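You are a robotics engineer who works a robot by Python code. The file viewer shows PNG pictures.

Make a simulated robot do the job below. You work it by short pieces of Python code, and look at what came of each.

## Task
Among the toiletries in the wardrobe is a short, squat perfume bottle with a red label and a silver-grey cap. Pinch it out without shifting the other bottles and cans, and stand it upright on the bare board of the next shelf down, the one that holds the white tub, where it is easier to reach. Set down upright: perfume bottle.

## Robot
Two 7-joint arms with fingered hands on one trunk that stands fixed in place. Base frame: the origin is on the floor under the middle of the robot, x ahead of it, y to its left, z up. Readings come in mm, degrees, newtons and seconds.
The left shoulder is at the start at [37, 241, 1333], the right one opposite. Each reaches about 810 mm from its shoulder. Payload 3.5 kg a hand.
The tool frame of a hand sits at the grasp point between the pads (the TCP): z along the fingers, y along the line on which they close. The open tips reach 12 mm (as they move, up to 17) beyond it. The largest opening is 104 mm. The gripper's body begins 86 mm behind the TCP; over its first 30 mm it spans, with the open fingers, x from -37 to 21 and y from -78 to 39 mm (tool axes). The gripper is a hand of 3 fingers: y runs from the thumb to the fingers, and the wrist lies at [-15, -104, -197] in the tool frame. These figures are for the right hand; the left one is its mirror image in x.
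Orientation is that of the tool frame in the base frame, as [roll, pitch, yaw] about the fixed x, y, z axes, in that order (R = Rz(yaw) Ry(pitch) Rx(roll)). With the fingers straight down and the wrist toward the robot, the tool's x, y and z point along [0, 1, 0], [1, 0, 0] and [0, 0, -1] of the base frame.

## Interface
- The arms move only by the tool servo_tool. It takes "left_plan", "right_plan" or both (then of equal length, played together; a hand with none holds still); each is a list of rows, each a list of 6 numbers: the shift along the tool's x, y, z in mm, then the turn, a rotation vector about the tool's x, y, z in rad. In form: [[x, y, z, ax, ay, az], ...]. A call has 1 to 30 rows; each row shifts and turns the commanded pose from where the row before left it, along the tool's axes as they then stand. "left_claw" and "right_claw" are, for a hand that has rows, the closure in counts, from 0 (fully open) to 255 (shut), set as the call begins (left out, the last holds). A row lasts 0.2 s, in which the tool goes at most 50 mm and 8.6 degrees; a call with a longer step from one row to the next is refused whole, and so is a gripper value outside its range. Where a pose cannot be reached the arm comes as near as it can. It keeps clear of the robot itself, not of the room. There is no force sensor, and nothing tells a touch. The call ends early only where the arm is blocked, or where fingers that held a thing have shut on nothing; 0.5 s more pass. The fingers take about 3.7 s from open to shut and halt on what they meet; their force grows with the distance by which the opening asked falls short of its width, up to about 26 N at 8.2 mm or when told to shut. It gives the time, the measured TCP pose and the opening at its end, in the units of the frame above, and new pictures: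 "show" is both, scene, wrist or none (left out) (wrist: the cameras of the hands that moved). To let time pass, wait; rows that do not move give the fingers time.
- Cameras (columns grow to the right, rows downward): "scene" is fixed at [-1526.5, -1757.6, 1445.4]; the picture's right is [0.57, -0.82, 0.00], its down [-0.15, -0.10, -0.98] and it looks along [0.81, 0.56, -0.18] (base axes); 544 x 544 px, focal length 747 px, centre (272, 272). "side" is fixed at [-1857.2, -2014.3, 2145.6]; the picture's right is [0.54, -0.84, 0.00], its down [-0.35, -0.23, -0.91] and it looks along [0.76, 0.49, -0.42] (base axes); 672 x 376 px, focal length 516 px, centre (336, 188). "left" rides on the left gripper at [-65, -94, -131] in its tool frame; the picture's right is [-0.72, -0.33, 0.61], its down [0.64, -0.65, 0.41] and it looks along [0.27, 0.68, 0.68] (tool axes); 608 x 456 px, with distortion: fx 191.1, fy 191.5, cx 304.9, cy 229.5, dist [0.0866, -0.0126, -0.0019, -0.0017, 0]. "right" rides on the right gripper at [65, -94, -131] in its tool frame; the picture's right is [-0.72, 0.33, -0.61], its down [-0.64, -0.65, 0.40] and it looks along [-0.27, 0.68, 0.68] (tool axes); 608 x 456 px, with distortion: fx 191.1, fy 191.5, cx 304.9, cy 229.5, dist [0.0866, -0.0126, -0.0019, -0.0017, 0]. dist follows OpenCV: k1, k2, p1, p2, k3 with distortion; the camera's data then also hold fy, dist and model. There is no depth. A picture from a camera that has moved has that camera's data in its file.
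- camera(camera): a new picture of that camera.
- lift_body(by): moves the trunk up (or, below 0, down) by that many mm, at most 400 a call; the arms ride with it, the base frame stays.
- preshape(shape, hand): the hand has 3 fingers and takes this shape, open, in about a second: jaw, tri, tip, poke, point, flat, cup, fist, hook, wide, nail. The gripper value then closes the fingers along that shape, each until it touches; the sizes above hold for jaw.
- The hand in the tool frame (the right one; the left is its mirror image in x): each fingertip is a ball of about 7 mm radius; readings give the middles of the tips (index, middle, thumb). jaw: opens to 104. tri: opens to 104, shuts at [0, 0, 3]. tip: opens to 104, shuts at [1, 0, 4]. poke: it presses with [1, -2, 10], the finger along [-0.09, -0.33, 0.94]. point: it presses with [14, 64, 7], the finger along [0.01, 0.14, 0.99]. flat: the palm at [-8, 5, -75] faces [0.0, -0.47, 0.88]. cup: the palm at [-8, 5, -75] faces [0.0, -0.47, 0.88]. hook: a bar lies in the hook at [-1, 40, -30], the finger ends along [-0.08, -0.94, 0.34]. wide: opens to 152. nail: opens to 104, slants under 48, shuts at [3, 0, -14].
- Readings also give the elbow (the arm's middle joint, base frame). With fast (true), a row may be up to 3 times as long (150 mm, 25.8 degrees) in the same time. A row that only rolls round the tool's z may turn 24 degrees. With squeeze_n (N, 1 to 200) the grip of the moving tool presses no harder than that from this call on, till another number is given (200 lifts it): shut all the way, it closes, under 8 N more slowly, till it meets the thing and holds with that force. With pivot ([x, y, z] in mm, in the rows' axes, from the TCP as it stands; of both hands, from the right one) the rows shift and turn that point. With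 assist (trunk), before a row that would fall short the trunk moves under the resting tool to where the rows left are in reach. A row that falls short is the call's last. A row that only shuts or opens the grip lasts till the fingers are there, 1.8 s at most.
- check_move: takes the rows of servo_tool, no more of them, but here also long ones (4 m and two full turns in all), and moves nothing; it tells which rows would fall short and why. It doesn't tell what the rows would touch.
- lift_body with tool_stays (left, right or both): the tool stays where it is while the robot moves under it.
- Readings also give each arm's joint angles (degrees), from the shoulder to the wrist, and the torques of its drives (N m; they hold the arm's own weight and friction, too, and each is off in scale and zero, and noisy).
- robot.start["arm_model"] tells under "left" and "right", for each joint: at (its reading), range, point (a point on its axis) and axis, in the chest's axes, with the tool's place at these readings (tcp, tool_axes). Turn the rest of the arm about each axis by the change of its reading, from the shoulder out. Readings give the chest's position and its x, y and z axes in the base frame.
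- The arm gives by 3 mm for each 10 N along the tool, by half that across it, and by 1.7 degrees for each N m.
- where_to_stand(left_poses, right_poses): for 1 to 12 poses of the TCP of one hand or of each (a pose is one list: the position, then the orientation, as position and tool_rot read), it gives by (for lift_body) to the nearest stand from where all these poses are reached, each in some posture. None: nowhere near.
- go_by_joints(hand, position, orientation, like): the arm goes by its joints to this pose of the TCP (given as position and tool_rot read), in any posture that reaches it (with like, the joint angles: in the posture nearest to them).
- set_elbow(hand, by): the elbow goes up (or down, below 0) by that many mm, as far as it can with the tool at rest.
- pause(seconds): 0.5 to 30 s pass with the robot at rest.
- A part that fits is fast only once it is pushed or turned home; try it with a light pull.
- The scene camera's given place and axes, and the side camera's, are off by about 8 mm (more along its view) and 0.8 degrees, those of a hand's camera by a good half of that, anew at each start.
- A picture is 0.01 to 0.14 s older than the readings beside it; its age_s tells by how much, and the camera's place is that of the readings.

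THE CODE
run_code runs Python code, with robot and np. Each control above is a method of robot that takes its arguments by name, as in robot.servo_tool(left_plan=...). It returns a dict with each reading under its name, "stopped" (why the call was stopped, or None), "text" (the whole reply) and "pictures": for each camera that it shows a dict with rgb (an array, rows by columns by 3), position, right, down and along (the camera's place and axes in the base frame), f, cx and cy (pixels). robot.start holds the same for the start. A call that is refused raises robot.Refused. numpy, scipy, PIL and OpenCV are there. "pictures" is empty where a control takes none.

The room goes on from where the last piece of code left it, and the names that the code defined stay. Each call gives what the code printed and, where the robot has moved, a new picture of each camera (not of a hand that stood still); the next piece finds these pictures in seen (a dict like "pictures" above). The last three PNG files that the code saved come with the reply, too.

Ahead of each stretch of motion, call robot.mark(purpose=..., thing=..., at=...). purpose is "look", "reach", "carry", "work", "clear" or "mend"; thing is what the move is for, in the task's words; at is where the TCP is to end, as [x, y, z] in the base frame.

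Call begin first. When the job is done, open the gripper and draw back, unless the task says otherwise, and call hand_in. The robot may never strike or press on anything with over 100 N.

Request:
begin()

```text
The code runs in /workdir/runs/start0.
time_s: 0.0
left_position: [-5.8, 161.8, 620.1]
left_tool_rot: [-133.8, 12.6, 126.1]
left_grip_width: 103.5
left_shape: jaw
left_fingertips: [[-5.6, 58.6, 3.4], [11.7, 58.2, 4.3], [0.0, -59.2, 2.3]]
left_joint angles: [-32.0, 9.5, -12.1, 69.1, 30.2, -32.7, 25.1]
left_joint torques: [-3.12, 0.8, -0.18, 3.29, 0.11, -0.02, -0.05]
left_elbow: [-109.0, 282.7, 1071.7]
right_position: [215.1, -273.1, 1365.6]
right_tool_rot: [-180.0, -0.1, 90.0]
right_grip_width: 103.6
right_shape: jaw
right_fingertips: [[7.0, 57.7, 3.5], [-11.0, 59.0, 4.3], [0.2, -59.3, 2.3]]
right_joint angles: [38.9, 114.3, 29.7, 141.6, 126.8, -87.1, 57.3]
right_joint torques: [0.34, 6.85, 2.81, -3.14, -0.65, 0.32, 0.06]
right_elbow: [-19.7, -508.5, 1455.6]
trunk travel left (down, up): [-428.0, 326.0]
chest position: [18.0, 0.4, 1333.6]
chest axes: [[0.9988, 0.0, -0.0481], [0.0, 1.0, 0.0], [0.0481, 0.0, 0.9988]]
at 0 s; pictures: scene, right, left, side
```

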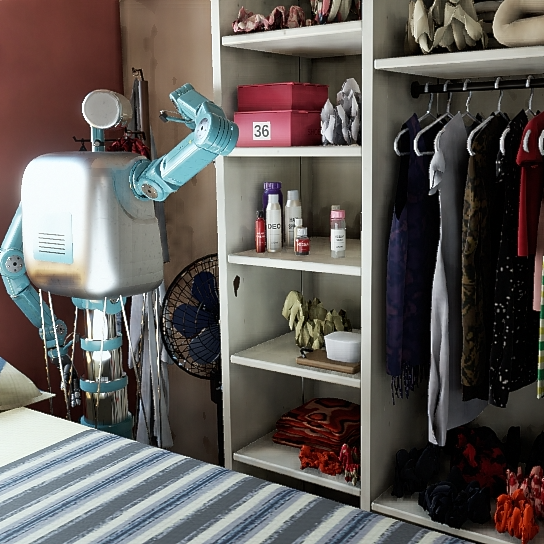

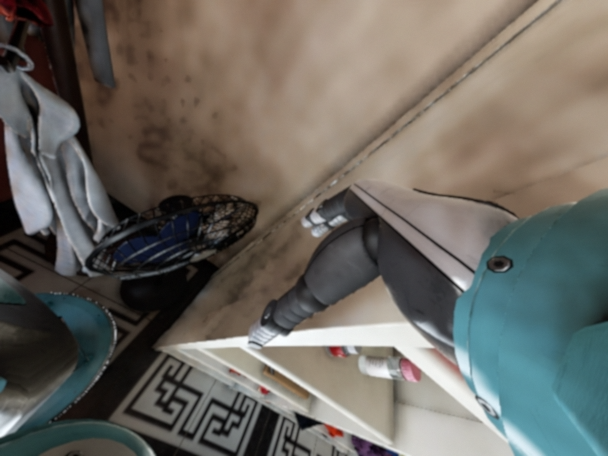

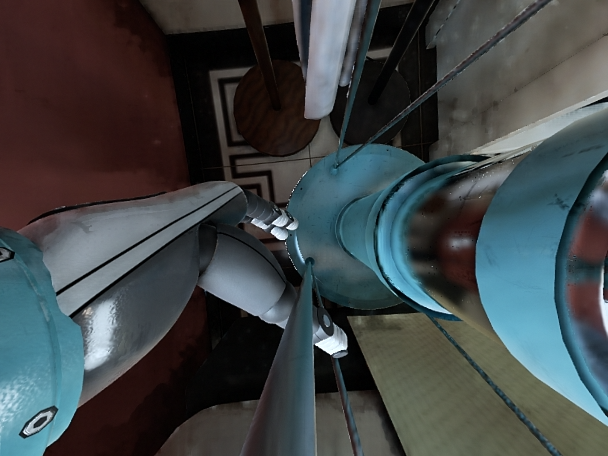

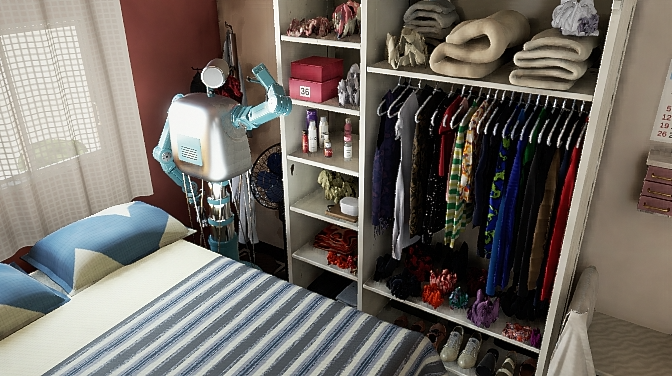

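```python
from PIL import Image
import cv2, json
print(robot.start.keys())
print(robot.start['arm_model'])
P=robot.start['pictures']
for k,v in P.items(): print(k,{a:(b if a!='rgb' else b.shape) for a,b in v.items()})
def crop(p,box,s,name):
    im=Image.fromarray(p['rgb'] if isinstance(p,dict) else p).crop(box); im=im.resize((im.width*s,im.height*s),Image.BICUBIC); im.save(name)
crop(P['scene'],(210,140,390,290),6,'a.png')
crop(P['side'],(275,90,375,230),8,'b.png')
crop(P['scene'],(210,260,390,410),6,'c.png')
```

```text
dict_keys(['stopped', 'text', 'time_s', 'left_position', 'left_tool_rot', 'left_grip_width', 'left_shape', 'left_fingertips', 'left_joint angles', 'left_joint torques', 'left_elbow', 'right_position', 'right_tool_rot', 'right_grip_width', 'right_shape', 'right_fingertips', 'right_joint angles', 'right_joint torques', 'right_elbow', 'trunk travel left (down, up)', 'chest position', 'chest axes', 'pictures', 'arm_model'])
{'left': {'at': [-32.02, 9.54, -12.13, 69.13, 30.2, -32.75, 25.05], 'range': [[-66.0, 170.0], [-23.0, 147.0], [-147.0, 147.0], [2.0, 144.0], [-164.0, 164.0], [-115.0, 115.0], [-172.0, 172.0]], 'point': [[20.0, 173.5, 0.0], [20.0, 240.5, 0.0], [-27.3, 255.5, -75.7], [-114.4, 284.6, -267.9], [-85.9, 279.1, -356.9], [22.2, 253.7, -510.2], [24.7, 238.9, -563.1]], 'axis': [[0.0, -1.0, 0.0], [0.8478, 0.0, -0.5302], [0.5229, -0.1658, 0.8361], [-0.2641, -0.9642, -0.026], [-0.5711, 0.1345, 0.8098], [0.1628, -0.9483, 0.2723], [-0.0451, 0.2686, 0.9622]], 'slides': [False, False, False, False, False, False, False], 'tcp': [11.6, 163.0, -714.4], 'tool_axes': [[-0.5648, 0.7876, -0.2463], [0.6852, 0.2813, -0.6719], [-0.4599, -0.5483, -0.6985]]}, 'right': {'at': [38.85, 114.33, 29.67, 141.57, 126.84, -87.07, 57.31], 'range': [[-66.0, 170.0], [-23.0, 147.0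], [-147.0, 147.0], [2.0, 144.0], [-164.0, 164.0], [-115.0, 115.0], [-172.0, 172.0]], 'point': [[20.0, -173.5, 0.0], [20.0, -240.5, 0.0], [-3.4, -323.0, 29.0], [-46.7, -509.5, 122.5], [-2.6, -446.3, 175.7], [82.1, -287.2, 233.6], [117.3, -287.1, 191.3]], 'axis': [[0.0, -1.0, 0.0], [-0.7787, 0.0, -0.6273], [-0.2585, -0.9112, 0.3209], [-0.8821, 0.358, 0.306], [0.4472, 0.8405, 0.3058], [0.6472, -0.5401, 0.538], [0.6395, 0.0003, -0.7688]], 'slides': [False, False, False, False, False, False, False], 'tcp': [195.9, -272.0, 41.6], 'tool_axes': [[-0.0003, 1.0, 0.0002], [0.9988, 0.0003, 0.048], [0.048, 0.0002, -0.9988]]}}
scene {'position': array([-1526.5, -1757.6,  1445.4]), 'right': array([ 0.5663, -0.8242,  0.    ]), 'down': array([-0.1479, -0.1016, -0.9838]), 'along': array([ 0.8108,  0.5571, -0.1795]), 'f': 747.3, 'cx': 272.0, 'cy': 272.0, 'age_s': 0.117, 'rgb': (544, 544, 3)}
right {'position': array([ 121.5, -208.4, 1497.3]), 'right': array([ 0.3261, -0.7197,  0.6129]), 'down': array([-0.6529, -0.6403, -0.4045]), 'along': array([ 0.6836, -0.2683, -0.6788]), 'f': 191.1, 'cx': 304.9, 'cy': 229.5, 'fy': 191.5, 'dist': array([ 0.0866, -0.0126, -0.0019, -0.0017,  0.    ]), 'model': 'radial', 'age_s': 0.119, 'rgb': (456, 608, 3)}
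left {'position': array([ 34.6, 157.8, 788.7]), 'right': array([-0.1021, -0.9944, -0.028 ]), 'down': array([-0.9939,  0.1007,  0.0462]), 'along': array([-0.0431,  0.0325, -0.9986]), 'f': 191.1, 'cx': 304.9, 'cy': 229.5, 'fy': 191.5, 'dist': array([ 0.0866, -0.0126, -0.0019, -0.0017,  0.    ]), 'model': 'radial', 'age_s': 0.111, 'rgb': (456, 608, 3)}
side {'position': array([-1857.2, -2014.3,  2145.6]), 'right': array([ 0.5417, -0.8406,  0.    ]), 'down': array([-0.3532, -0.2276, -0.9075]), 'along': array([ 0.7628,  0.4916, -0.4201]), 'f': 516.5, 'cx': 336.0, 'cy': 188.0, 'age_s': 0.129, 'rgb': (376, 672, 3)}
at 0 s; pictures: a.png, b.png, c.png
```

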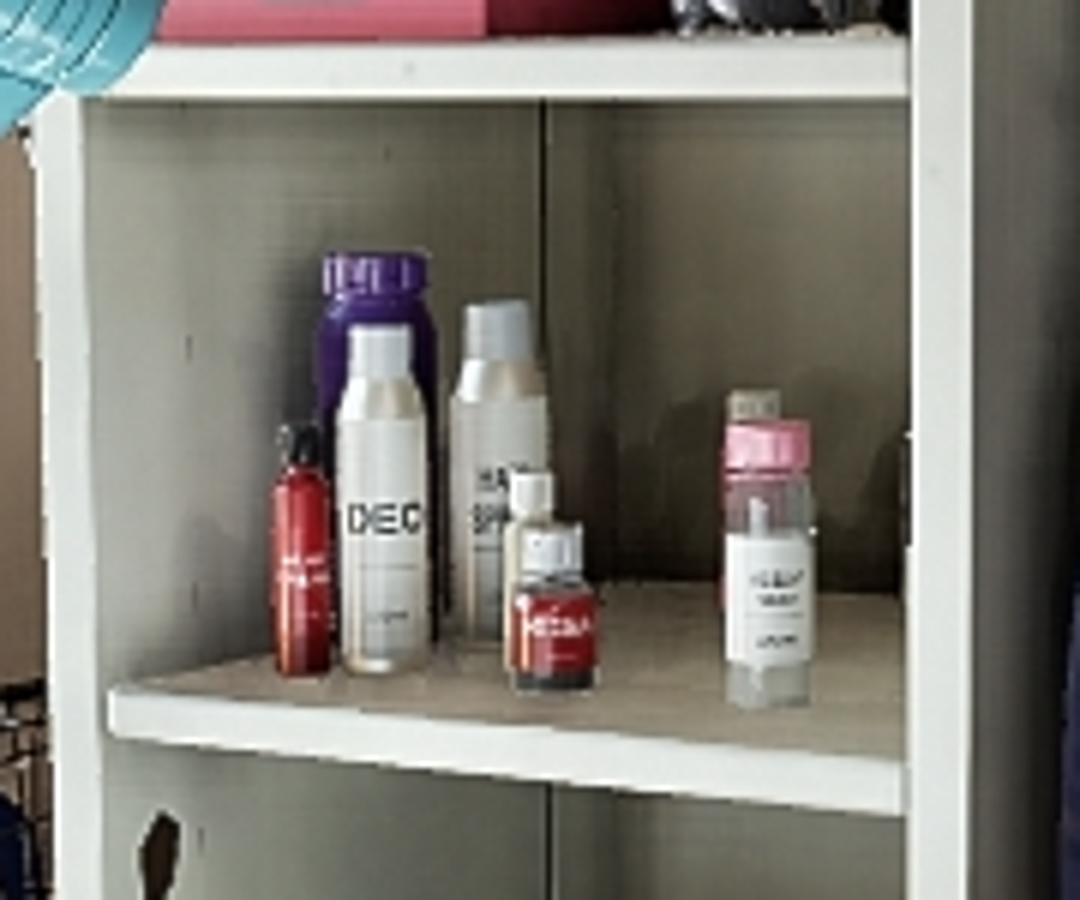

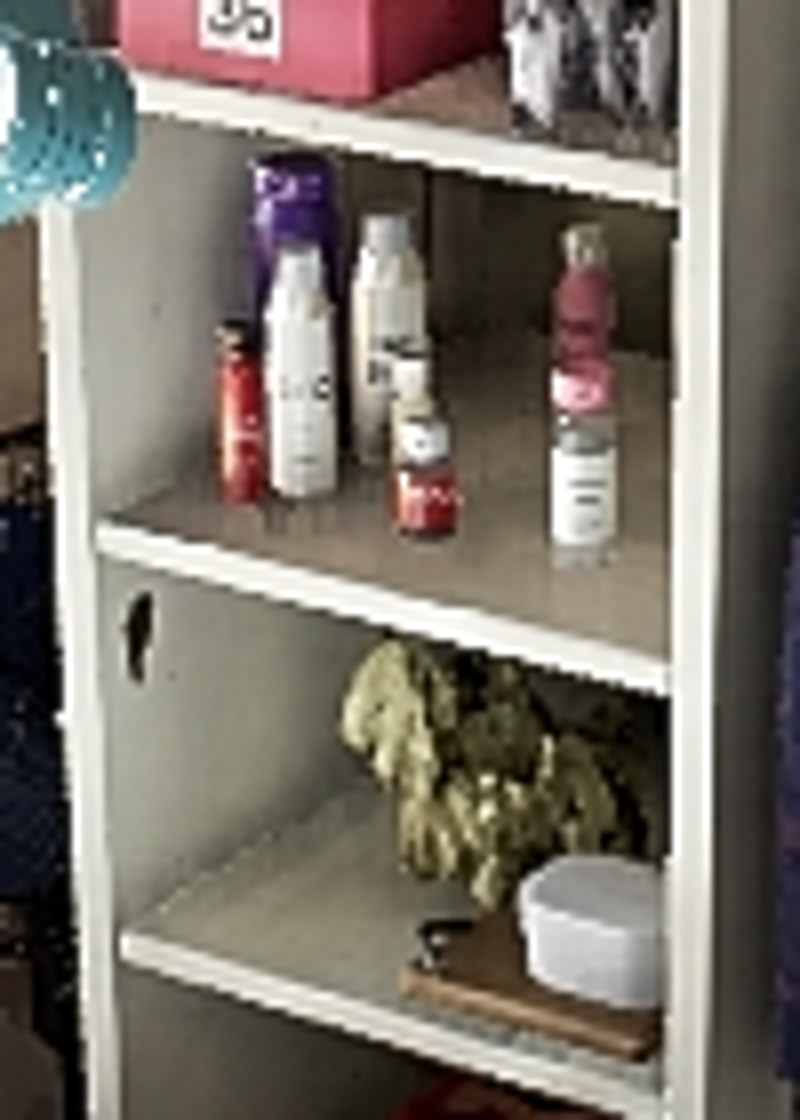

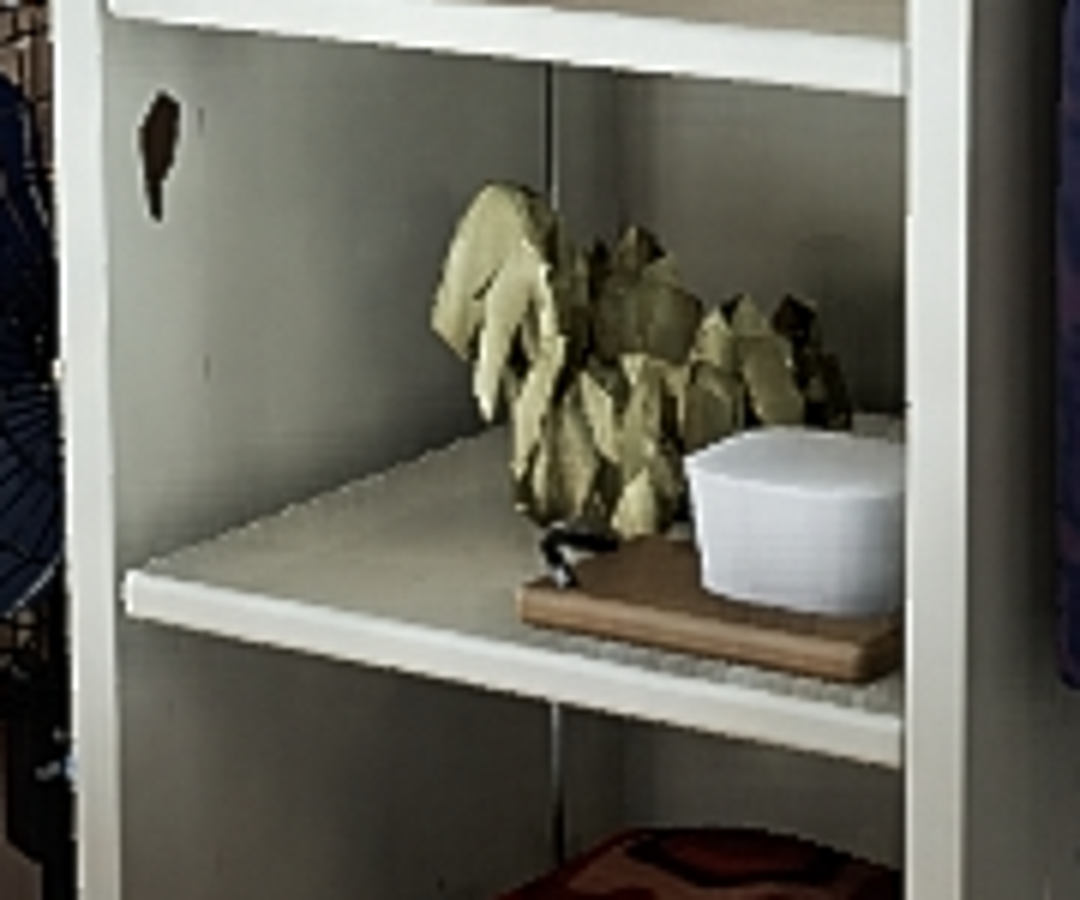

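```python
from scipy.spatial.transform import Rotation as Rot
def ray(p,u,v):
    if 'dist' in p:
        K=np.array([[p['f'],0,p['cx']],[0,p['fy'],p['cy']],[0,0,1]])
        x,y=cv2.undistortPointsIter(np.array([[[u,v]]],float),K,np.array(p['dist']),None,None,(3,100,1e-9))[0,0]
    else:
        x,y=(u-p['cx'])/p['f'],(v-p['cy'])/p['f']
    d=x*np.array(p['right'])+y*np.array(p['down'])+np.array(p['along'])
    return np.array(p['position'],float),d/np.linalg.norm(d)
def proj(p,X):
    X=np.atleast_2d(X)-np.array(p['position'])
    c=np.c_[X@p['right'],X@p['down'],X@p['along']]
    if 'dist' in p:
        K=np.array([[p['f'],0,p['cx']],[0,p['fy'],p['cy']],[0,0,1]])
        return cv2.projectPoints(c,np.zeros(3),np.zeros(3),K,np.array(p['dist']))[0][:,0]
    return c[:,:2]/c[:,2:]*p['f']+[p['cx'],p['cy']]
def tri(*rs):
    A=np.zeros((3,3));b=np.zeros(3)
    for o,d in rs:
        M=np.eye(3)-np.outer(d,d);A+=M;b+=M@o
    X=np.linalg.solve(A,b)
    return X.round(1),[round(float(np.linalg.norm(np.cross(X-o,d))),1) for o,d in rs]
def avg(cam,n=6):
    ps=[robot.camera(camera=cam)['pictures'][cam] for i in range(n)]
    p=dict(ps[0]);p['rgb']=np.mean([q['rgb'] for q in ps],0).round().astype(np.uint8);return p
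S0=avg('scene');D0=avg('side');R0=avg('right')
sa=lambda u,v:ray(S0,210+u/6,140+v/6)
sc=lambda u,v:ray(S0,210+u/6,260+v/6)
sb=lambda u,v:ray(D0,275+u/8,90+v/8)
print('shelf L',tri(sa(110,688),sb(98,522)))
print('shelf R',tri(sa(905,760),sb(672,668)))
print('low L',tri(sc(126,572),sb(122,932)))
print('low R',tri(sc(903,716),sb(665,1112)))
print('up R bottom',tri(sa(910,97),sb(678,208)))
print('perf bottom',tri(sa(555,690),sb(427,535)))
print('perf top',tri(sa(553,526),sb(424,425)))
print('pink top',tri(sa(768,424),sb(582,370)))
print('deo top',tri(sa(381,327),sb(298,250)))
crop(R0,(140,300,500,456),3,'a.png')
crop(R0,(300,320,460,430),7,'b.png')
crop(S0,(250,175,360,275),10,'c.png')
```

```text
shelf L (array([ 322.1, -298.2, 1073.4]), [17.0, 17.0])
shelf R (array([ 265.9, -803.8, 1094.9]), [14.6, 14.6])
low L (array([ 338.5, -291.7,  735.8]), [17.3, 17.3])
low R (array([ 241.8, -821.1,  783.8]), [16.4, 16.4])
up R bottom (array([ 289.1, -787.5, 1392.9]), [14.1, 14.1])
perf bottom (array([ 402.3, -526.9, 1083.8]), [16.7, 16.7])
perf top (array([ 390.6, -532.5, 1170.4]), [16.4, 16.4])
pink top (array([ 403.2, -651. , 1228.4]), [15.5, 15.5])
deo top (array([ 433.5, -397.5, 1262.4]), [15.9, 15.9])
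at 0 s; pictures: a.png, b.png, c.png
```

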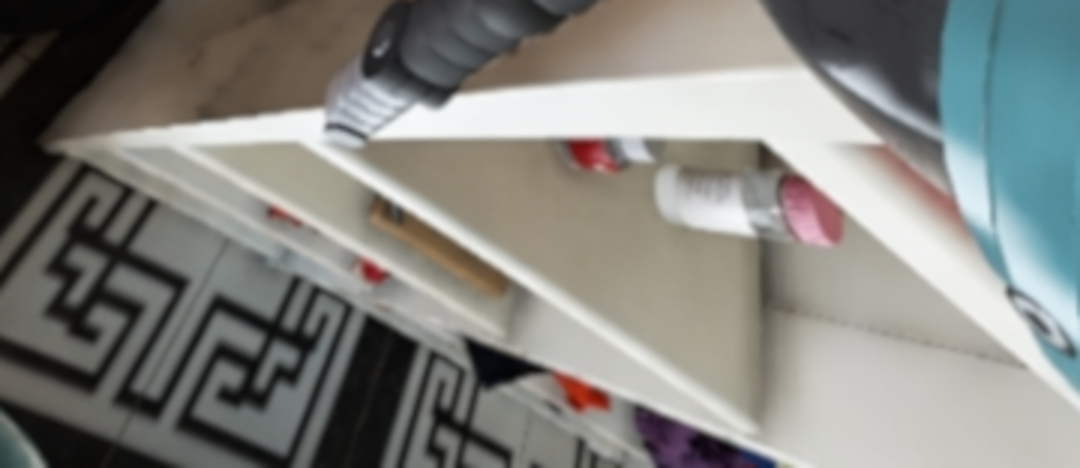

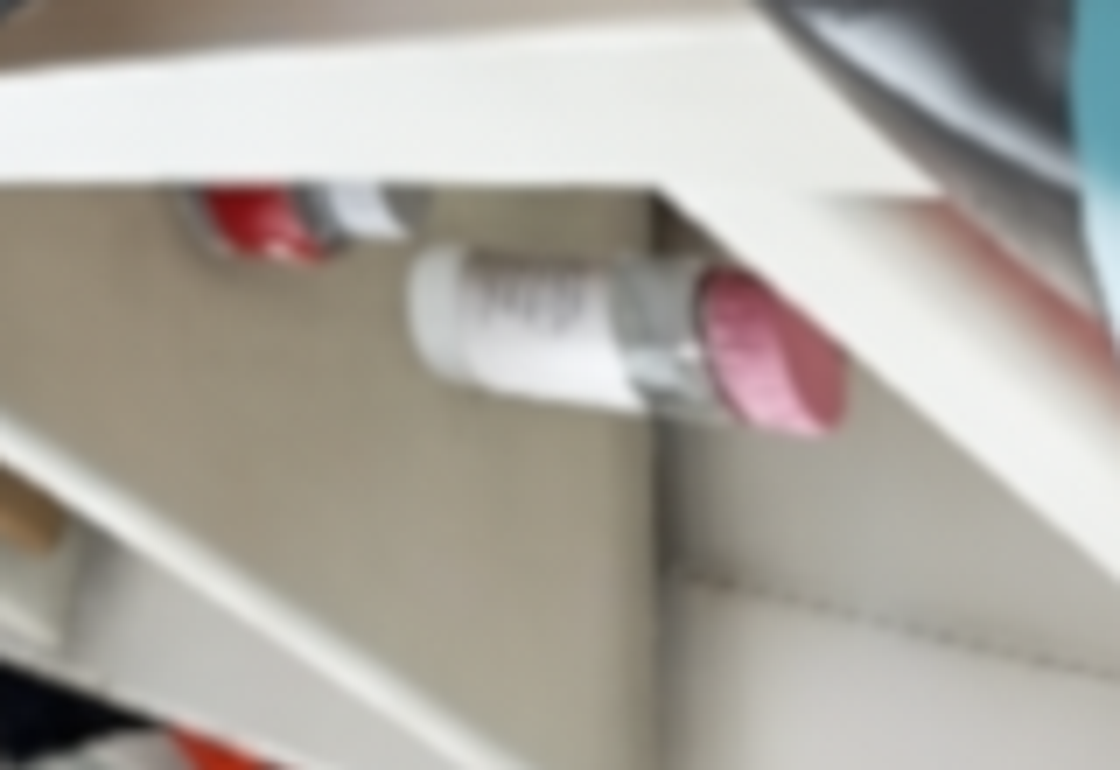

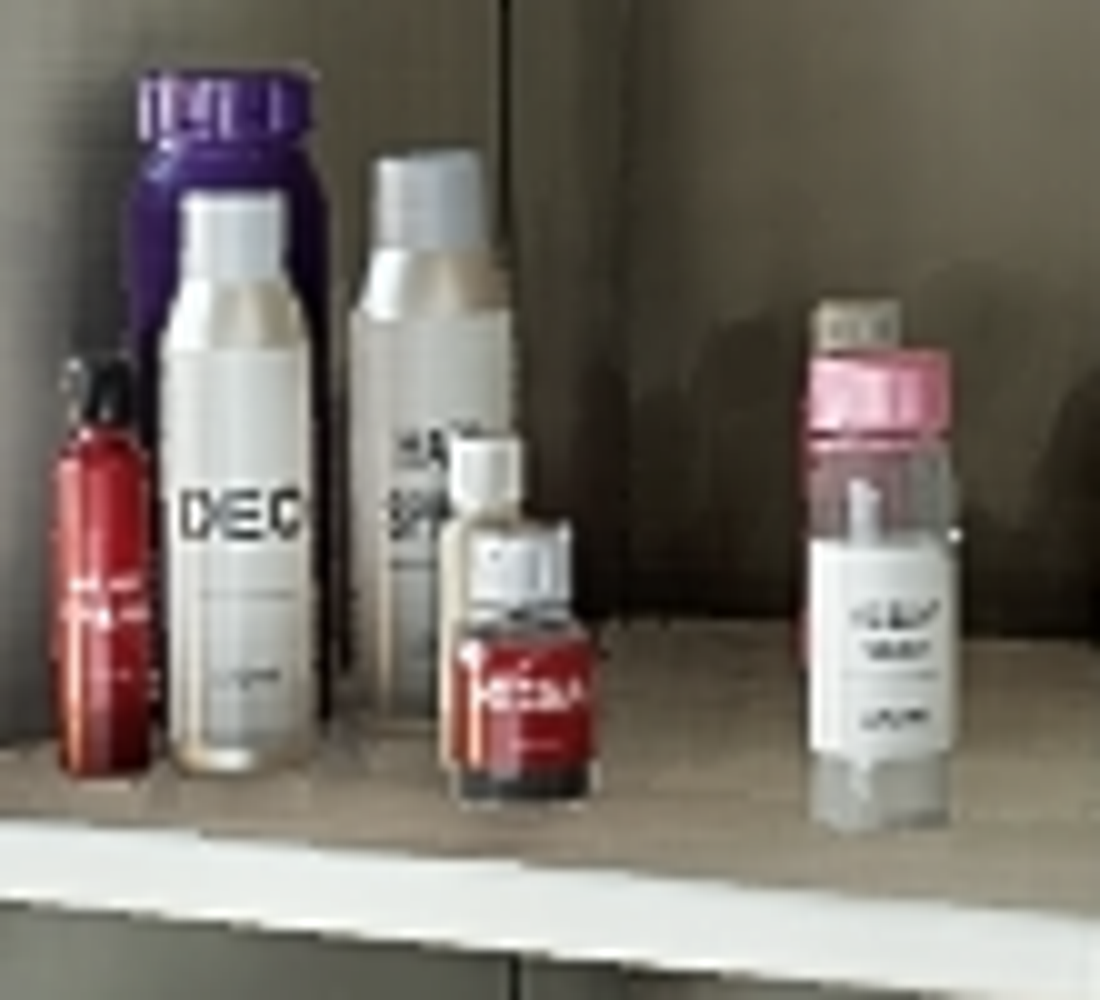

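```python
st=robot.start
def ov(p,box,s,pts,name,lines=()):
    im=Image.fromarray(p['rgb']).crop(box); im=np.array(im.resize((im.width*s,im.height*s),Image.BICUBIC))
    for X in pts:
        u=(proj(p,np.array(X,float))[0]-box[:2])*s
        cv2.circle(im,(int(u[0]),int(u[1])),4,(0,255,0),1)
    for A,B in lines:
        X=np.linspace(A,B,40); X=X[(X-p['position'])@p['along']>20]
        if len(X)<2: continue
        c=X-p['position']; X=X[np.hypot(c@p['right'],c@p['down'])/(c@p['along'])<2.2]
        if len(X)<2: continue
        u=(proj(p,X)-box[:2])*s
        cv2.polylines(im,[u.astype(np.int32)],False,(0,255,0),1)
    Image.fromarray(im).save(name)
pts=[st['right_position'],st['right_elbow'],st['left_elbow'],R0['position'],[37,-241,1333],st['left_position']]
ov(S0,(0,60,260,420),3,pts,'a.png')
ov(D0,(140,40,310,260),5,pts,'b.png')
crop(R0,(145,320,345,456),6,'c.png')
```

```text
at 0 s; pictures: a.png, b.png, c.png
```

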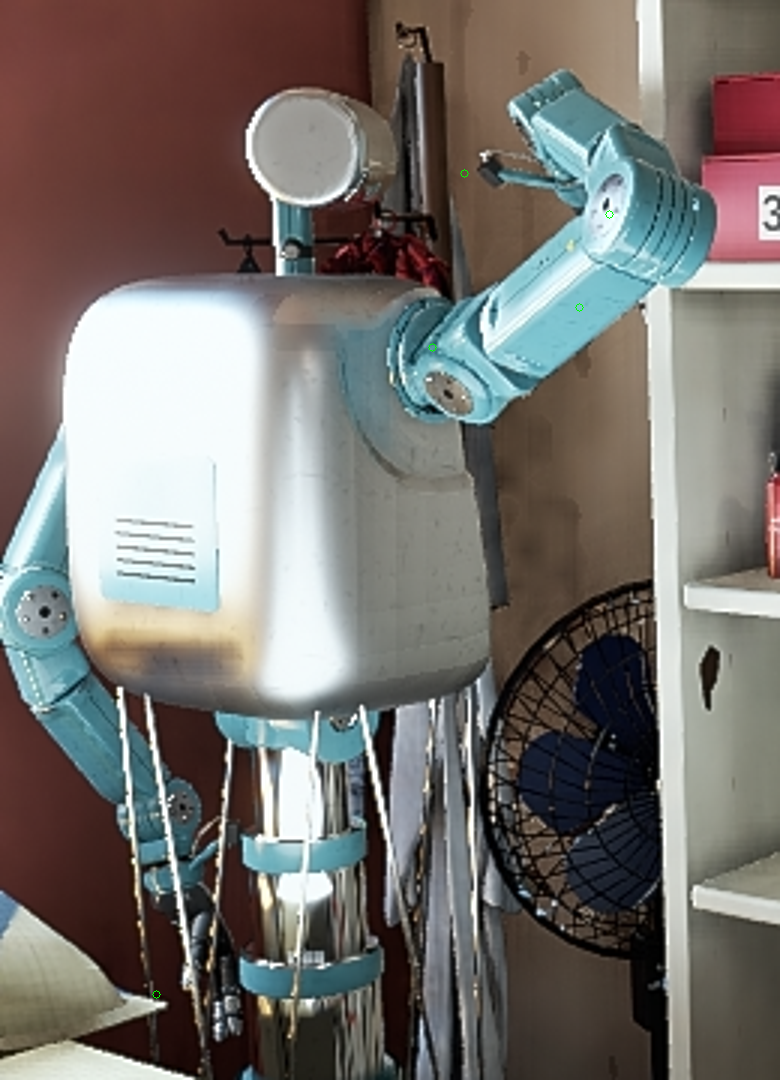

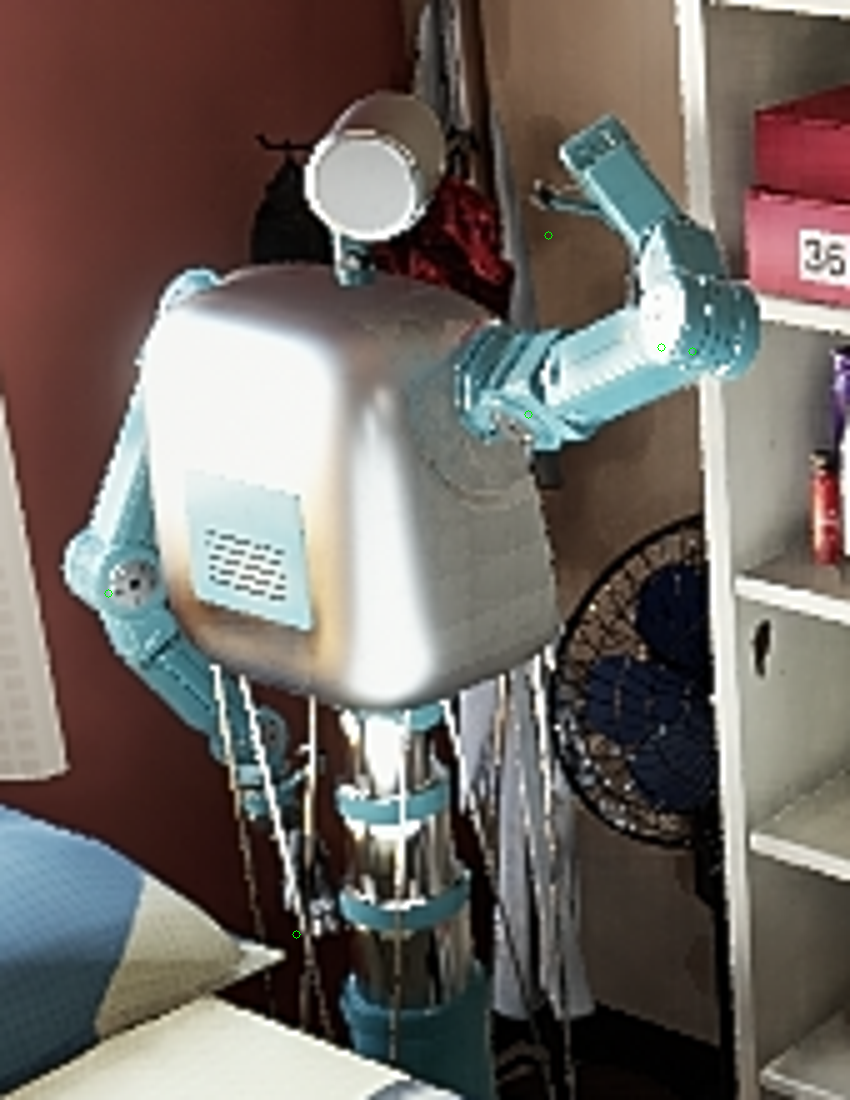

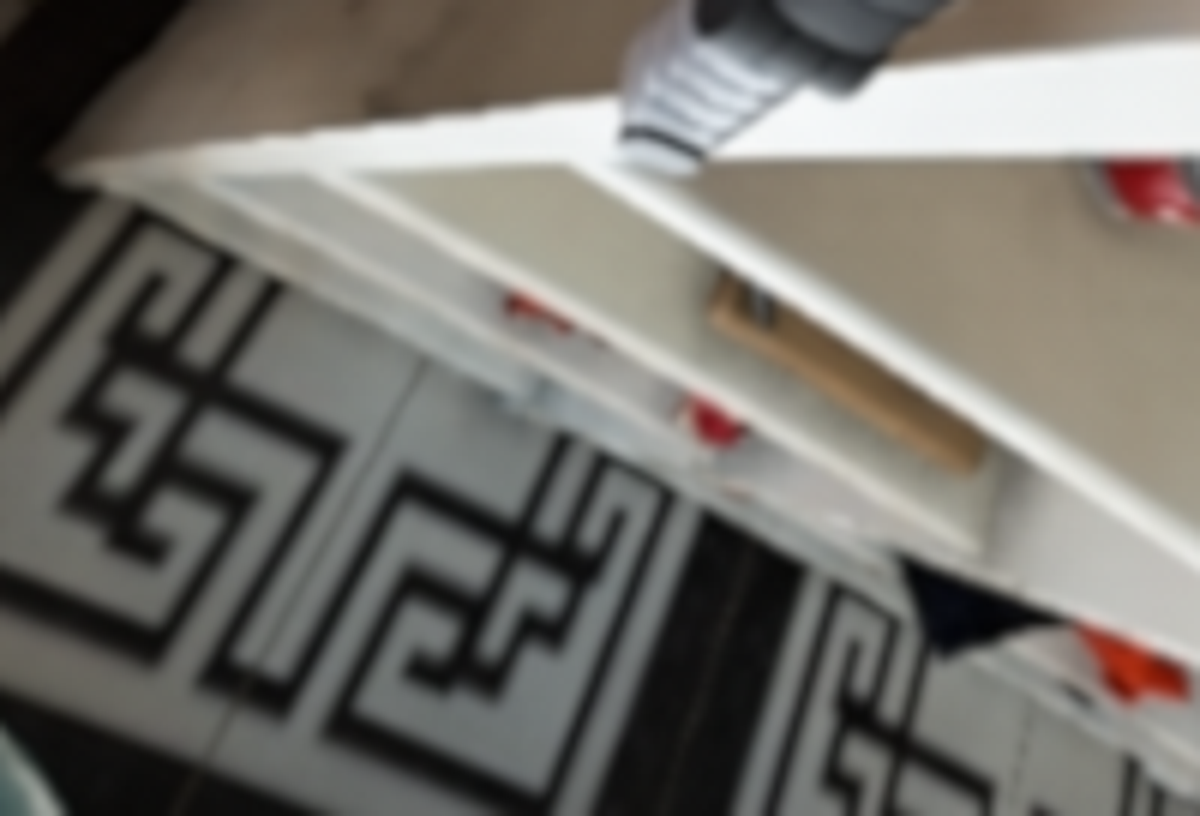

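```python
from scipy.optimize import least_squares
def adj(p,d):
    q=dict(p);R=Rot.from_rotvec(np.radians(d[3:])).as_matrix()
    q['position']=np.array(p['position'])+d[:3]
    for k in('right','down','along'):q[k]=R@p[k]
    return q
A_=lambda u,v:('S',210+u/6,140+v/6);C_=lambda u,v:('S',210+u/6,260+v/6);B_=lambda u,v:('D',275+u/8,90+v/8)
Ra=lambda u,v:('R',140+u/3,300+v/3);Rb=lambda u,v:('R',300+u/7,320+v/7);Rc=lambda u,v:('R',145+u/6,320+v/6)
g0=dict(ox=300,oy=-310,psi=0,W=480,z1=760,z2=1090,z3=1420,t=25,pf=10,tp=30,Dp=450,px=390,py=-530,ph=85,kx=400,ky=-650,kh=145)
names=list(g0)
def Wf(g):
    c,s=np.cos(np.radians(g['psi'])),np.sin(np.radians(g['psi']))
    return lambda a,b,z:np.array([g['ox']+a*c-b*s,g['oy']+a*s+b*c,z])
def obs(g):
    w=Wf(g);W=g['W'];z1,z2,z3,t,pf,tp,Dp=[g[k] for k in('z1','z2','z3','t','pf','tp','Dp')]
    fe=lambda z:(w(0,0,z),w(0,-W,z)); ve=lambda a,b:(w(a,b,0),w(a,b,2000))
    pts=[(w(0,0,z2),[A_(110,688),B_(98,522)]),(w(0,0,z1),[C_(126,572),B_(122,932)]),
         (w(0,-W,z2),[Ra(757,432)]),(w(0,-W,z1),[Rc(980,553)]),
         (np.array([g['px'],g['py'],z2+g['ph']]),[A_(553,526),B_(424,425),Rb(400,180)]),
         (np.array([g['px'],g['py'],z2]),[A_(555,687),B_(427,528)]),
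         (np.array([g['kx'],g['ky'],z2+g['kh']]),[A_(768,424),B_(582,370),Rb(805,350)]),
         (np.array([g['kx'],g['ky'],z2]),[A_(768,702),B_(583,558),Rb(445,312)]),
         (R0['position'],[('S',490/3,60+170/3),('D',140+545/5,40+198/5)]),
         (w(-pf,tp,0),[Rc(55,172)])]
    lines=[(fe(z2),[A_(905,760),B_(672,668),Rc(1200,535),Rc(800,285)]),(fe(z2-t),[A_(110,735),A_(905,816),Rc(570,163),Rc(1000,447)]),
           (fe(z1),[C_(903,716),Rc(350,175)]),(fe(z1-t),[C_(126,612),C_(903,768)]),
           (fe(z3-t),[A_(90,98),A_(910,97),B_(678,208),B_(135,108),Ra(765,140),Ra(1080,395)]),(fe(z3),[A_(910,40),A_(160,45)]),
           (ve(Dp,0),[A_(543,110),A_(548,850),B_(430,190)]),((w(Dp,0,z2),w(Dp,-W,z2)),[A_(610,583),A_(900,598)]),
           ((w(0,0,z1),w(Dp,0,z1)),[C_(500,428),B_(340,790)]),((w(0,-W,z2),w(Dp,-W,z2)),[Ra(762,200)]),
           (ve(-pf,0),[Ra(500,140),Ra(765,138),A_(84,120),C_(120,800)]),(ve(-pf,tp),[Ra(800,68),Ra(250,125),A_(35,130),C_(77,800)]),
           (ve(-pf,-W),[A_(912,100),A_(906,760),C_(903,800),B_(678,300),B_(668,1000)]),(ve(-pf,-W-tp),[A_(973,100),A_(968,800)])]
    return pts,lines
def res(x):
    g=dict(zip(names,x[18:]));cams={'S':adj(S0,x[:6]),'D':adj(D0,x[6:12]),'R':adj(R0,x[12:18])}
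    r=list(x[:18]/np.array([8,8,8,.6,.6,.6]*2+[3,3,3,.35,.35,.35]))
    pts,lines=obs(g)
    for X,os in pts:
        for c,u,v in os: r+=list((proj(cams[c],X)[0]-[u,v])/(1.2 if c=='R' else .7))
    for (A,B),os in lines:
        for c,u,v in os:
            o,d=ray(cams[c],u,v);n=np.cross(A-o,B-o);n/=np.linalg.norm(n);r.append(n@d*cams[c]['f']/.6)
    return np.array(r)
sol=least_squares(res,np.r_[np.zeros(18),list(g0.values())],loss='soft_l1')
sd=np.sqrt(np.diag(np.linalg.inv(sol.jac.T@sol.jac)))
g=dict(zip(names,sol.x[18:]));print(sol.x[:18].round(2));print({k:(round(v,1),round(s,1)) for (k,v),s in zip(g.items(),sd[18:])});print(sol.fun.round(1))
S1,D1,R1=adj(S0,sol.x[:6]),adj(D0,sol.x[6:12]),adj(R0,sol.x[12:18])
def onz(r,z): o,d=r;return o+d*(z-o[2])/d[2]
cams={'S':S1,'D':D1,'R':R1}
def hit(o,z): return onz(ray(cams[o[0]],o[1],o[2]),z).round()
for n,a,b in[('red',A_(304,672),B_(243,496)),('deo',A_(386,668),B_(303,488)),('hair',A_(497,640),B_(388,452)),('cream',A_(533,668),B_(412,495))]:print(n,hit(a,g['z2']),hit(b,g['z2']))
for n,a,b in[('board FL',C_(520,622),B_(405,995)),('board FR',C_(860,684),B_(640,1060)),('cloth',C_(530,520),B_(420,875))]:print(n,hit(a,g['z1']),hit(b,g['z1']))
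print(hit(Rc(712,322),g['z1']))
```

```text
[-17.57   2.03   3.17   0.68   0.83   0.33   2.44   0.45  -4.52  -0.12
   0.81  -0.09   2.    -2.06  -3.91  -0.06  -0.59   0.62]
{'ox': (np.float64(204.8), np.float64(4.1)), 'oy': (np.float64(-368.7), np.float64(3.4)), 'psi': (np.float64(0.5), np.float64(0.5)), 'W': (np.float64(453.3), np.float64(3.5)), 'z1': (np.float64(770.7), np.float64(4.6)), 'z2': (np.float64(1088.0), np.float64(3.0)), 'z3': (np.float64(1406.2), np.float64(2.2)), 't': (np.float64(24.3), np.float64(1.2)), 'pf': (np.float64(5.0), np.float64(1.9)), 'tp': (np.float64(31.2), np.float64(1.1)), 'Dp': (np.float64(417.1), np.float64(7.0)), 'px': (np.float64(299.9), np.float64(5.2)), 'py': (np.float64(-574.4), np.float64(4.0)), 'ph': (np.float64(79.9), np.float64(2.3)), 'kx': (np.float64(309.5), np.float64(5.8)), 'ky': (np.float64(-690.9), np.float64(4.3)), 'kh': (np.float64(135.8), np.float64(1.9))}
[-2.2  0.3  0.4  1.1  1.4  0.6  0.3  0.1 -0.6 -0.2  1.3 -0.1  0.7 -0.7
 -1.3 -0.2 -1.7  1.8 -0.7 -0.9  0.3 -0.6 -0.3 -0.3 -0.3 -0.2  2.5 -0.4
  1.6  0.6 -0.2  0.6  0.4 -0.4  0.6 -0.3 -0.3  0.5  0.1  1.1 -0.  -0.1
  0.2  0.2  0.  -0.4  0.1  0.7 -0.1  1.1 -0.4  0.2  0.3  0.3  0.1  0.4
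 -0.5  1.7 -0.1  2.  -0.2  1.6  0.9  0.6  1.6  3.3 -0.7 -1.4 -1.  -0.3
  1.3  0.2 -0.2 -0.4 -0.4 -2.4  0.2  0.6  0.1 -0.8  0.1 -0.7 -2.5  3.4
  0.6  0.6  0.4 -0.2 -0.  -1.5 -0.3  0.7  0.1 -0.4  0.9 -0.  -0.   0.1
  0.1 -0.1 -0.2]
red [ 283. -434. 1088.] [ 291. -427. 1088.]
deo [ 314. -464. 1088.] [ 325. -454. 1088.]
hair [ 419. -462. 1088.] [ 414. -465. 1088.]
cream [ 350. -530. 1088.] [ 354. -525. 1088.]
board FL [ 239. -590.  771.] [ 233. -595.  771.]
board FR [ 242. -778.  771.] [ 241. -780.  771.]
cloth [ 391. -497.  771.] [ 393. -502.  771.]
[ 230. -595.  771.]
at 0 s; pictures: none, as the robot has not moved
```

```python
AM=st['arm_model']['right'];q0=np.array(AM['at']);rng=np.array(AM['range'])
CP=np.array(st['chest position']);CA=np.array(st['chest axes']).T
def fk(q,cp=None,ca=None):
    cp=CP if cp is None else cp;ca=CA if ca is None else ca
    R=np.eye(3);t=np.zeros(3);pts=[]
    for i in range(7):
        p=np.array(AM['point'][i]);a=np.array(AM['axis'][i]);a=a/np.linalg.norm(a)
        pts.append(R@p+t)
        Ri=Rot.from_rotvec(a*np.radians(q[i]-q0[i])).as_matrix()
        t=R@(p-Ri@p)+t;R=R@Ri
    return ca@(R@AM['tcp']+t)+cp,ca@R@np.array(AM['tool_axes']).T,np.array(pts)@ca.T+cp
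def ori(head,tilt):
    base=np.array([[0,0,1],[0,-1,0],[1,0,0]],float).T
    return Rot.from_euler('ZY',[head,tilt],degrees=True).as_matrix()@base
def rpy(R):return Rot.from_matrix(R).as_euler('xyz',degrees=True)
def Rm(e):return Rot.from_euler('xyz',e,degrees=True).as_matrix()
def ik(p,R,qi,w=.02,cp=None):
    def f(q):
        a,b,_=fk(q,cp);return np.r_[a-p,200*Rot.from_matrix(b@R.T).as_rotvec(),w*(q-qi)]
    s=least_squares(f,np.clip(qi,rng[:,0]+.1,rng[:,1]-.1),bounds=(rng[:,0],rng[:,1]),max_nfev=60);return s.x,np.linalg.norm(s.fun[:6])
np.set_printoptions(suppress=True,linewidth=170,precision=1)
print(fk(q0))
rs=np.random.RandomState(0)
for n,p,R in[('pre',[160,-610,1190],ori(15,25)),('grasp',[300,-574,1120],ori(15,25)),('place',[290,-495,803],ori(15,25))]:
    print(n,rpy(R));out=[]
    for k in range(14):
        q,e=ik(np.array(p,float),R,q0 if k==0 else rs.uniform(rng[:,0],rng[:,1]))
        if e<1: out.append((q,fk(q)[2][3]))
    for q,el in sorted(out,key=lambda a:a[1][2]):print('  ',q,el)
print(robot.where_to_stand(right_poses=[[160,-610,1190,*rpy(ori(15,25))],[300,-574,1120,*rpy(ori(15,25))],[290,-495,803,*rpy(ori(15,25))]])['text'])
```

```text
(array([ 215.7, -271.6, 1365.7]), array([[-0.,  1., -0.],
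       [ 1.,  0.,  0.],
       [ 0., -0., -1.]]), array([[  38. , -173.1, 1332.6],
       [  38. , -240.1, 1332.6],
       [  16. , -322.6, 1362.7],
       [ -22.8, -509.1, 1458.2],
       [  23.9, -445.9, 1509.2],
       [ 111.2, -286.8, 1563. ],
       [ 144.4, -286.7, 1519. ]]))
pre [180. -65.  15.]
   [  13.9   24.6  110.   121.1   59.2 -115.    28.2] [  79.2 -390.3 1072.7]
   [  13.9   24.6  110.   121.1   59.2 -115.    28.2] [  79.2 -390.3 1072.7]
   [ -33.5   14.1   95.   121.1  -94.6   67.9 -137.3] [-132.9 -341.5 1103.9]
   [ -42.9   13.6   91.3  121.1  -90.1   58.2 -136.9] [-167.2 -339.1 1132.9]
   [-66.   14.9  82.3 121.1 104.9 -34.3  38.8] [-225.6 -345.  1226.1]
   [ 128.6   52.2   92.   121.1  -59.2 -115.   -76.9] [ 170.3 -495.9 1426.8]
   [ -51.4  127.9  -88.   121.1  -59.2 -115.   -76.9] [ 170.3 -495.9 1426.8]
   [ 137.8   52.2   88.4  121.1  -63.4 -109.7  -80.1] [ 152.2 -496.  1448. ]
   [  49.9  147.  -113.1  121.1   79.    39.2   90.5] [-144.5 -426.6 1486.7]
   [   9.9  134.6 -109.1  121.1  -82.4  -74.5  -90.7] [   4.6 -474.  1522.3]
grasp [180. -65.  15.]
   [  18.3    2.8   86.7  124.8 -134.7   89.6 -155.8] [ 120.1 -283.4 1044.2]
   [-33.   18.   61.8 124.8  56.  -44.   62.3] [-113.9 -357.6 1098.3]
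   [ -40.1   21.8   59.6  124.8 -125.8   37.2 -110.5] [-135.6 -375.3 1124.3]
   [ 120.1  147.  -123.9  124.8   35.2  -21.   102.1] [-167.9 -424.4 1208.2]
   [ 120.1  147.  -123.9  124.8   35.1  -21.   102.2] [-167.9 -424.4 1208.3]
   [-61.7  34.   55.9 124.8  31.6 -20.  106.9] [-168.7 -428.6 1216.2]
   [ -66.    36.4   55.8  124.9 -158.4   17.9  -60.5] [-169.4 -438.2 1234.8]
   [ -65.3  143.5  -55.9  124.9  -35.5 -101.7  -78.3] [ 255.6 -438.8 1403.2]
   [124.2  41.5 123.5 124.8 139.1  95.8  94.1] [ 225.4 -457.9 1428.7]
   [170.   57.  108.4 124.8 126.1  69.6  70.3] [  78.1 -507.8 1468.8]
place [180. -65.  15.]
   [ -0.9  -9.4  74.6  71.6  90.2 -46.7 -36.6] [  26.4 -218.2 1030.7]
   [-17.1   0.1  45.3  71.5 -54.6  27.5 133.2] [ -45.4 -260.8 1042.1]
   [-25.6  12.4  23.9  71.5   0.6  19.8  96.7] [ -77.8 -316.3 1063.2]
   [ -27.    15.7   19.    71.6 -164.   -20.3  -94.4] [ -81.2 -330.7 1069.2]
   [-29.2  31.9  -4.4  71.5  66.6  32.3  55.6] [ -74.1 -397.6 1099.3]
   [-28.8  35.2  -9.5  71.6  73.2  35.7  53.4] [ -68.2 -410.  1105.3]
   [ -27.4   39.8  -17.4   71.6  -98.6  -40.7 -128.5] [ -57.3 -426.8 1113.8]
   [-24.   45.6 -28.9  71.6  90.7  47.4  50.8] [ -39.1 -445.9 1124. ]
   [157.5 132.7 147.   71.5  93.4  49.6  51. ] [ -32.3 -451.2 1127. ]
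   [  4.2  57.7 -83.   71.5 117.7  69.4  57.4] [  46.1 -479.7 1147.4]
   [  35.9   50.4 -138.6   71.6  -36.7  -85.7 -108.5] [ 133.1 -460.5 1147.7]
   [  17.8   57.1 -105.3   71.6  126.9   76.1   61.8] [  79.2 -478.5 1150.1]
by: -100.0
at 0 s; pictures: scene, side
```

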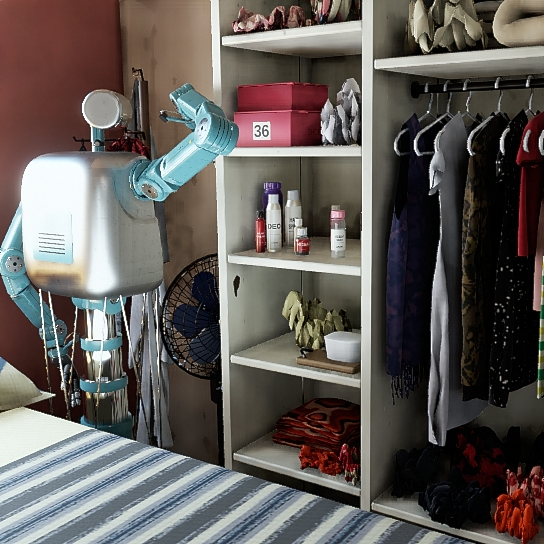

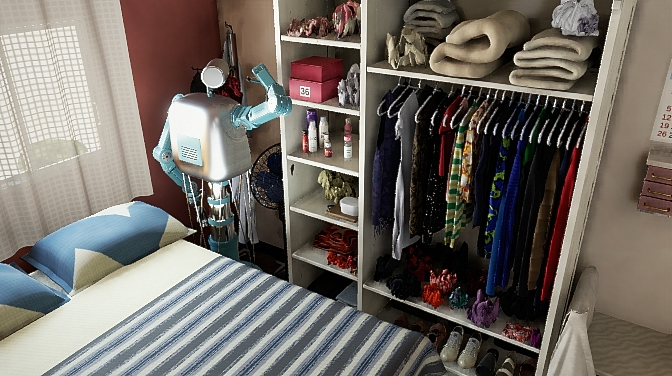

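```python
for n,p,R in[('pre',[160,-610,1190],ori(15,25)),('grasp',[300,-574,1120],ori(15,25)),('place',[290,-495,803],ori(15,25)),('preplace',[140,-530,850],ori(15,25)),('place0',[290,-495,803],ori(5,30)),('pre0',[160,-580,1190],ori(0,25))]:
    print(n,robot.where_to_stand(right_poses=[[*p,*rpy(R)]])['text'])
HS=[([6,59,3],9),([-11,59,4],9),([0,-60,2],9),([-3,58,-35],22),([-3,35,-70],26),([0,-55,-35],16),([0,-50,-70],22),([-8,0,-100],36),([-8,-45,-105],36),([-12,-70,-150],45),([-15,-104,-197],50),([65,-94,-131],22),([35,-90,-150],15)]
def spheres(p,R,pts=None):
    S=[(p+R@np.array(c,float),r) for c,r in HS]
    if pts is not None:
        for a in np.linspace(0,1,6):S+=[(pts[3]*(1-a)+pts[5]*a,55),(pts[1]*(1-a)+pts[3]*a,55)]
    return S
def boxes():
    x=g['ox'];yl=g['oy'];yr=yl-g['W']
    B={'Lpanel':([x-5,yl,0],[x+430,yl+31,2200]),'Rpanel':([x-5,yr-31,0],[x+430,yr,2200])}
    for k in('z1','z2','z3'):B[k]=([x,yr,g[k]-25],[x+420,yl,g[k]])
    B['topbox']=([x+10,yr,g['z3']],[x+420,yl,g['z3']+200])
    return B
def clear(S,B=None):
    B=B or boxes();best=(1e9,)
    for i,(c,r) in enumerate(S):
        for k,(lo,hi) in B.items():
            d=np.linalg.norm(np.maximum(0,np.maximum(np.array(lo)-c,c-np.array(hi))))-r
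            if d<best[0]:best=(round(d),k,i)
    return best
qp,e=ik(np.array([150,-605,1200.]),ori(12,28),np.array([-50,18,85,121,90,-50,43.]));print(qp,e)
for a in np.linspace(0,1,13):
    q=q0+(qp-q0)*a;p,R,pts=fk(q);print(p,R[:,2].round(2),pts[3],pts[5],clear(spheres(p,R,pts)))
```

```text
pre by: 0.0
grasp by: 0.0
place by: -100.0
preplace by: -100.0
place0 by: -100.0
pre0 by: 0.0
[-53.2  12.2  90.9 125.5  89.5 -50.9  49.4] 0.0024522558575288513
[ 215.7 -271.6 1365.7] [-0.  0. -1.] [ -22.8 -509.1 1458.2] [ 111.2 -286.8 1563. ] (22, 'Lpanel', 7)
[ 236.6 -253.2 1368.9] [ 0.   0.1 -1. ] [  12.  -525.9 1430. ] [ 129.8 -306.6 1558. ] (12, 'Lpanel', 9)
[ 255.5 -240.7 1374. ] [ 0.   0.3 -0.9] [  38.5 -537.  1393.4] [ 147.9 -330.9 1548.1] (-11, 'Lpanel', 9)
[ 274.  -237.1 1380.1] [ 0.1  0.5 -0.9] [  54.5 -542.1 1350.9] [ 164.3 -359.2 1532.1] (-36, 'Lpanel', 9)
[ 292.8 -244.8 1384.6] [ 0.1  0.6 -0.8] [  59.  -541.1 1305.4] [ 177.2 -390.2 1509.3] (-45, 'Lpanel', 9)
[ 311.3 -264.8 1384.6] [ 0.1  0.7 -0.7] [  51.5 -534.  1260.2] [ 184.4 -422.6 1479.8] (-45, 'topbox', 9)
[ 327.4 -297.3 1376.9] [ 0.2  0.8 -0.5] [  32.4 -520.8 1218.5] [ 183.5 -454.6 1444.7] (-45, 'topbox', 9)
[ 337.4 -340.9 1359.6] [ 0.3  0.8 -0.4] [   3.2 -501.6 1183.5] [ 172.2 -484.5 1405.9] (-45, 'z3', 9)
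[ 336.5 -393.  1332.5] [ 0.5  0.8 -0.3] [ -34.1 -476.8 1157.7] [ 149.2 -510.3 1366.6] (-23, 'z3', 9)
[ 320.1 -450.  1297.5] [ 0.6  0.7 -0.3] [ -76.5 -446.8 1142.9] [ 113.9 -530.3 1330.3] (11, 'z3', 11)
[ 284.2 -507.5 1259.2] [ 0.8  0.6 -0.3] [-120.8 -412.2 1140.3] [  67.3 -542.9 1301.2] (46, 'z3', 11)
[ 227.1 -560.8 1224.2] [ 0.8  0.4 -0.4] [-163.6 -373.7 1150.1] [  11.8 -546.6 1283.1] (95, 'z3', 11)
[ 150. -605. 1200.] [ 0.9  0.2 -0.5] [-201.5 -332.  1171.4] [ -49.  -540.5 1279.2] (101, 'z2', 1)
at 0 s; pictures: scene, side
```

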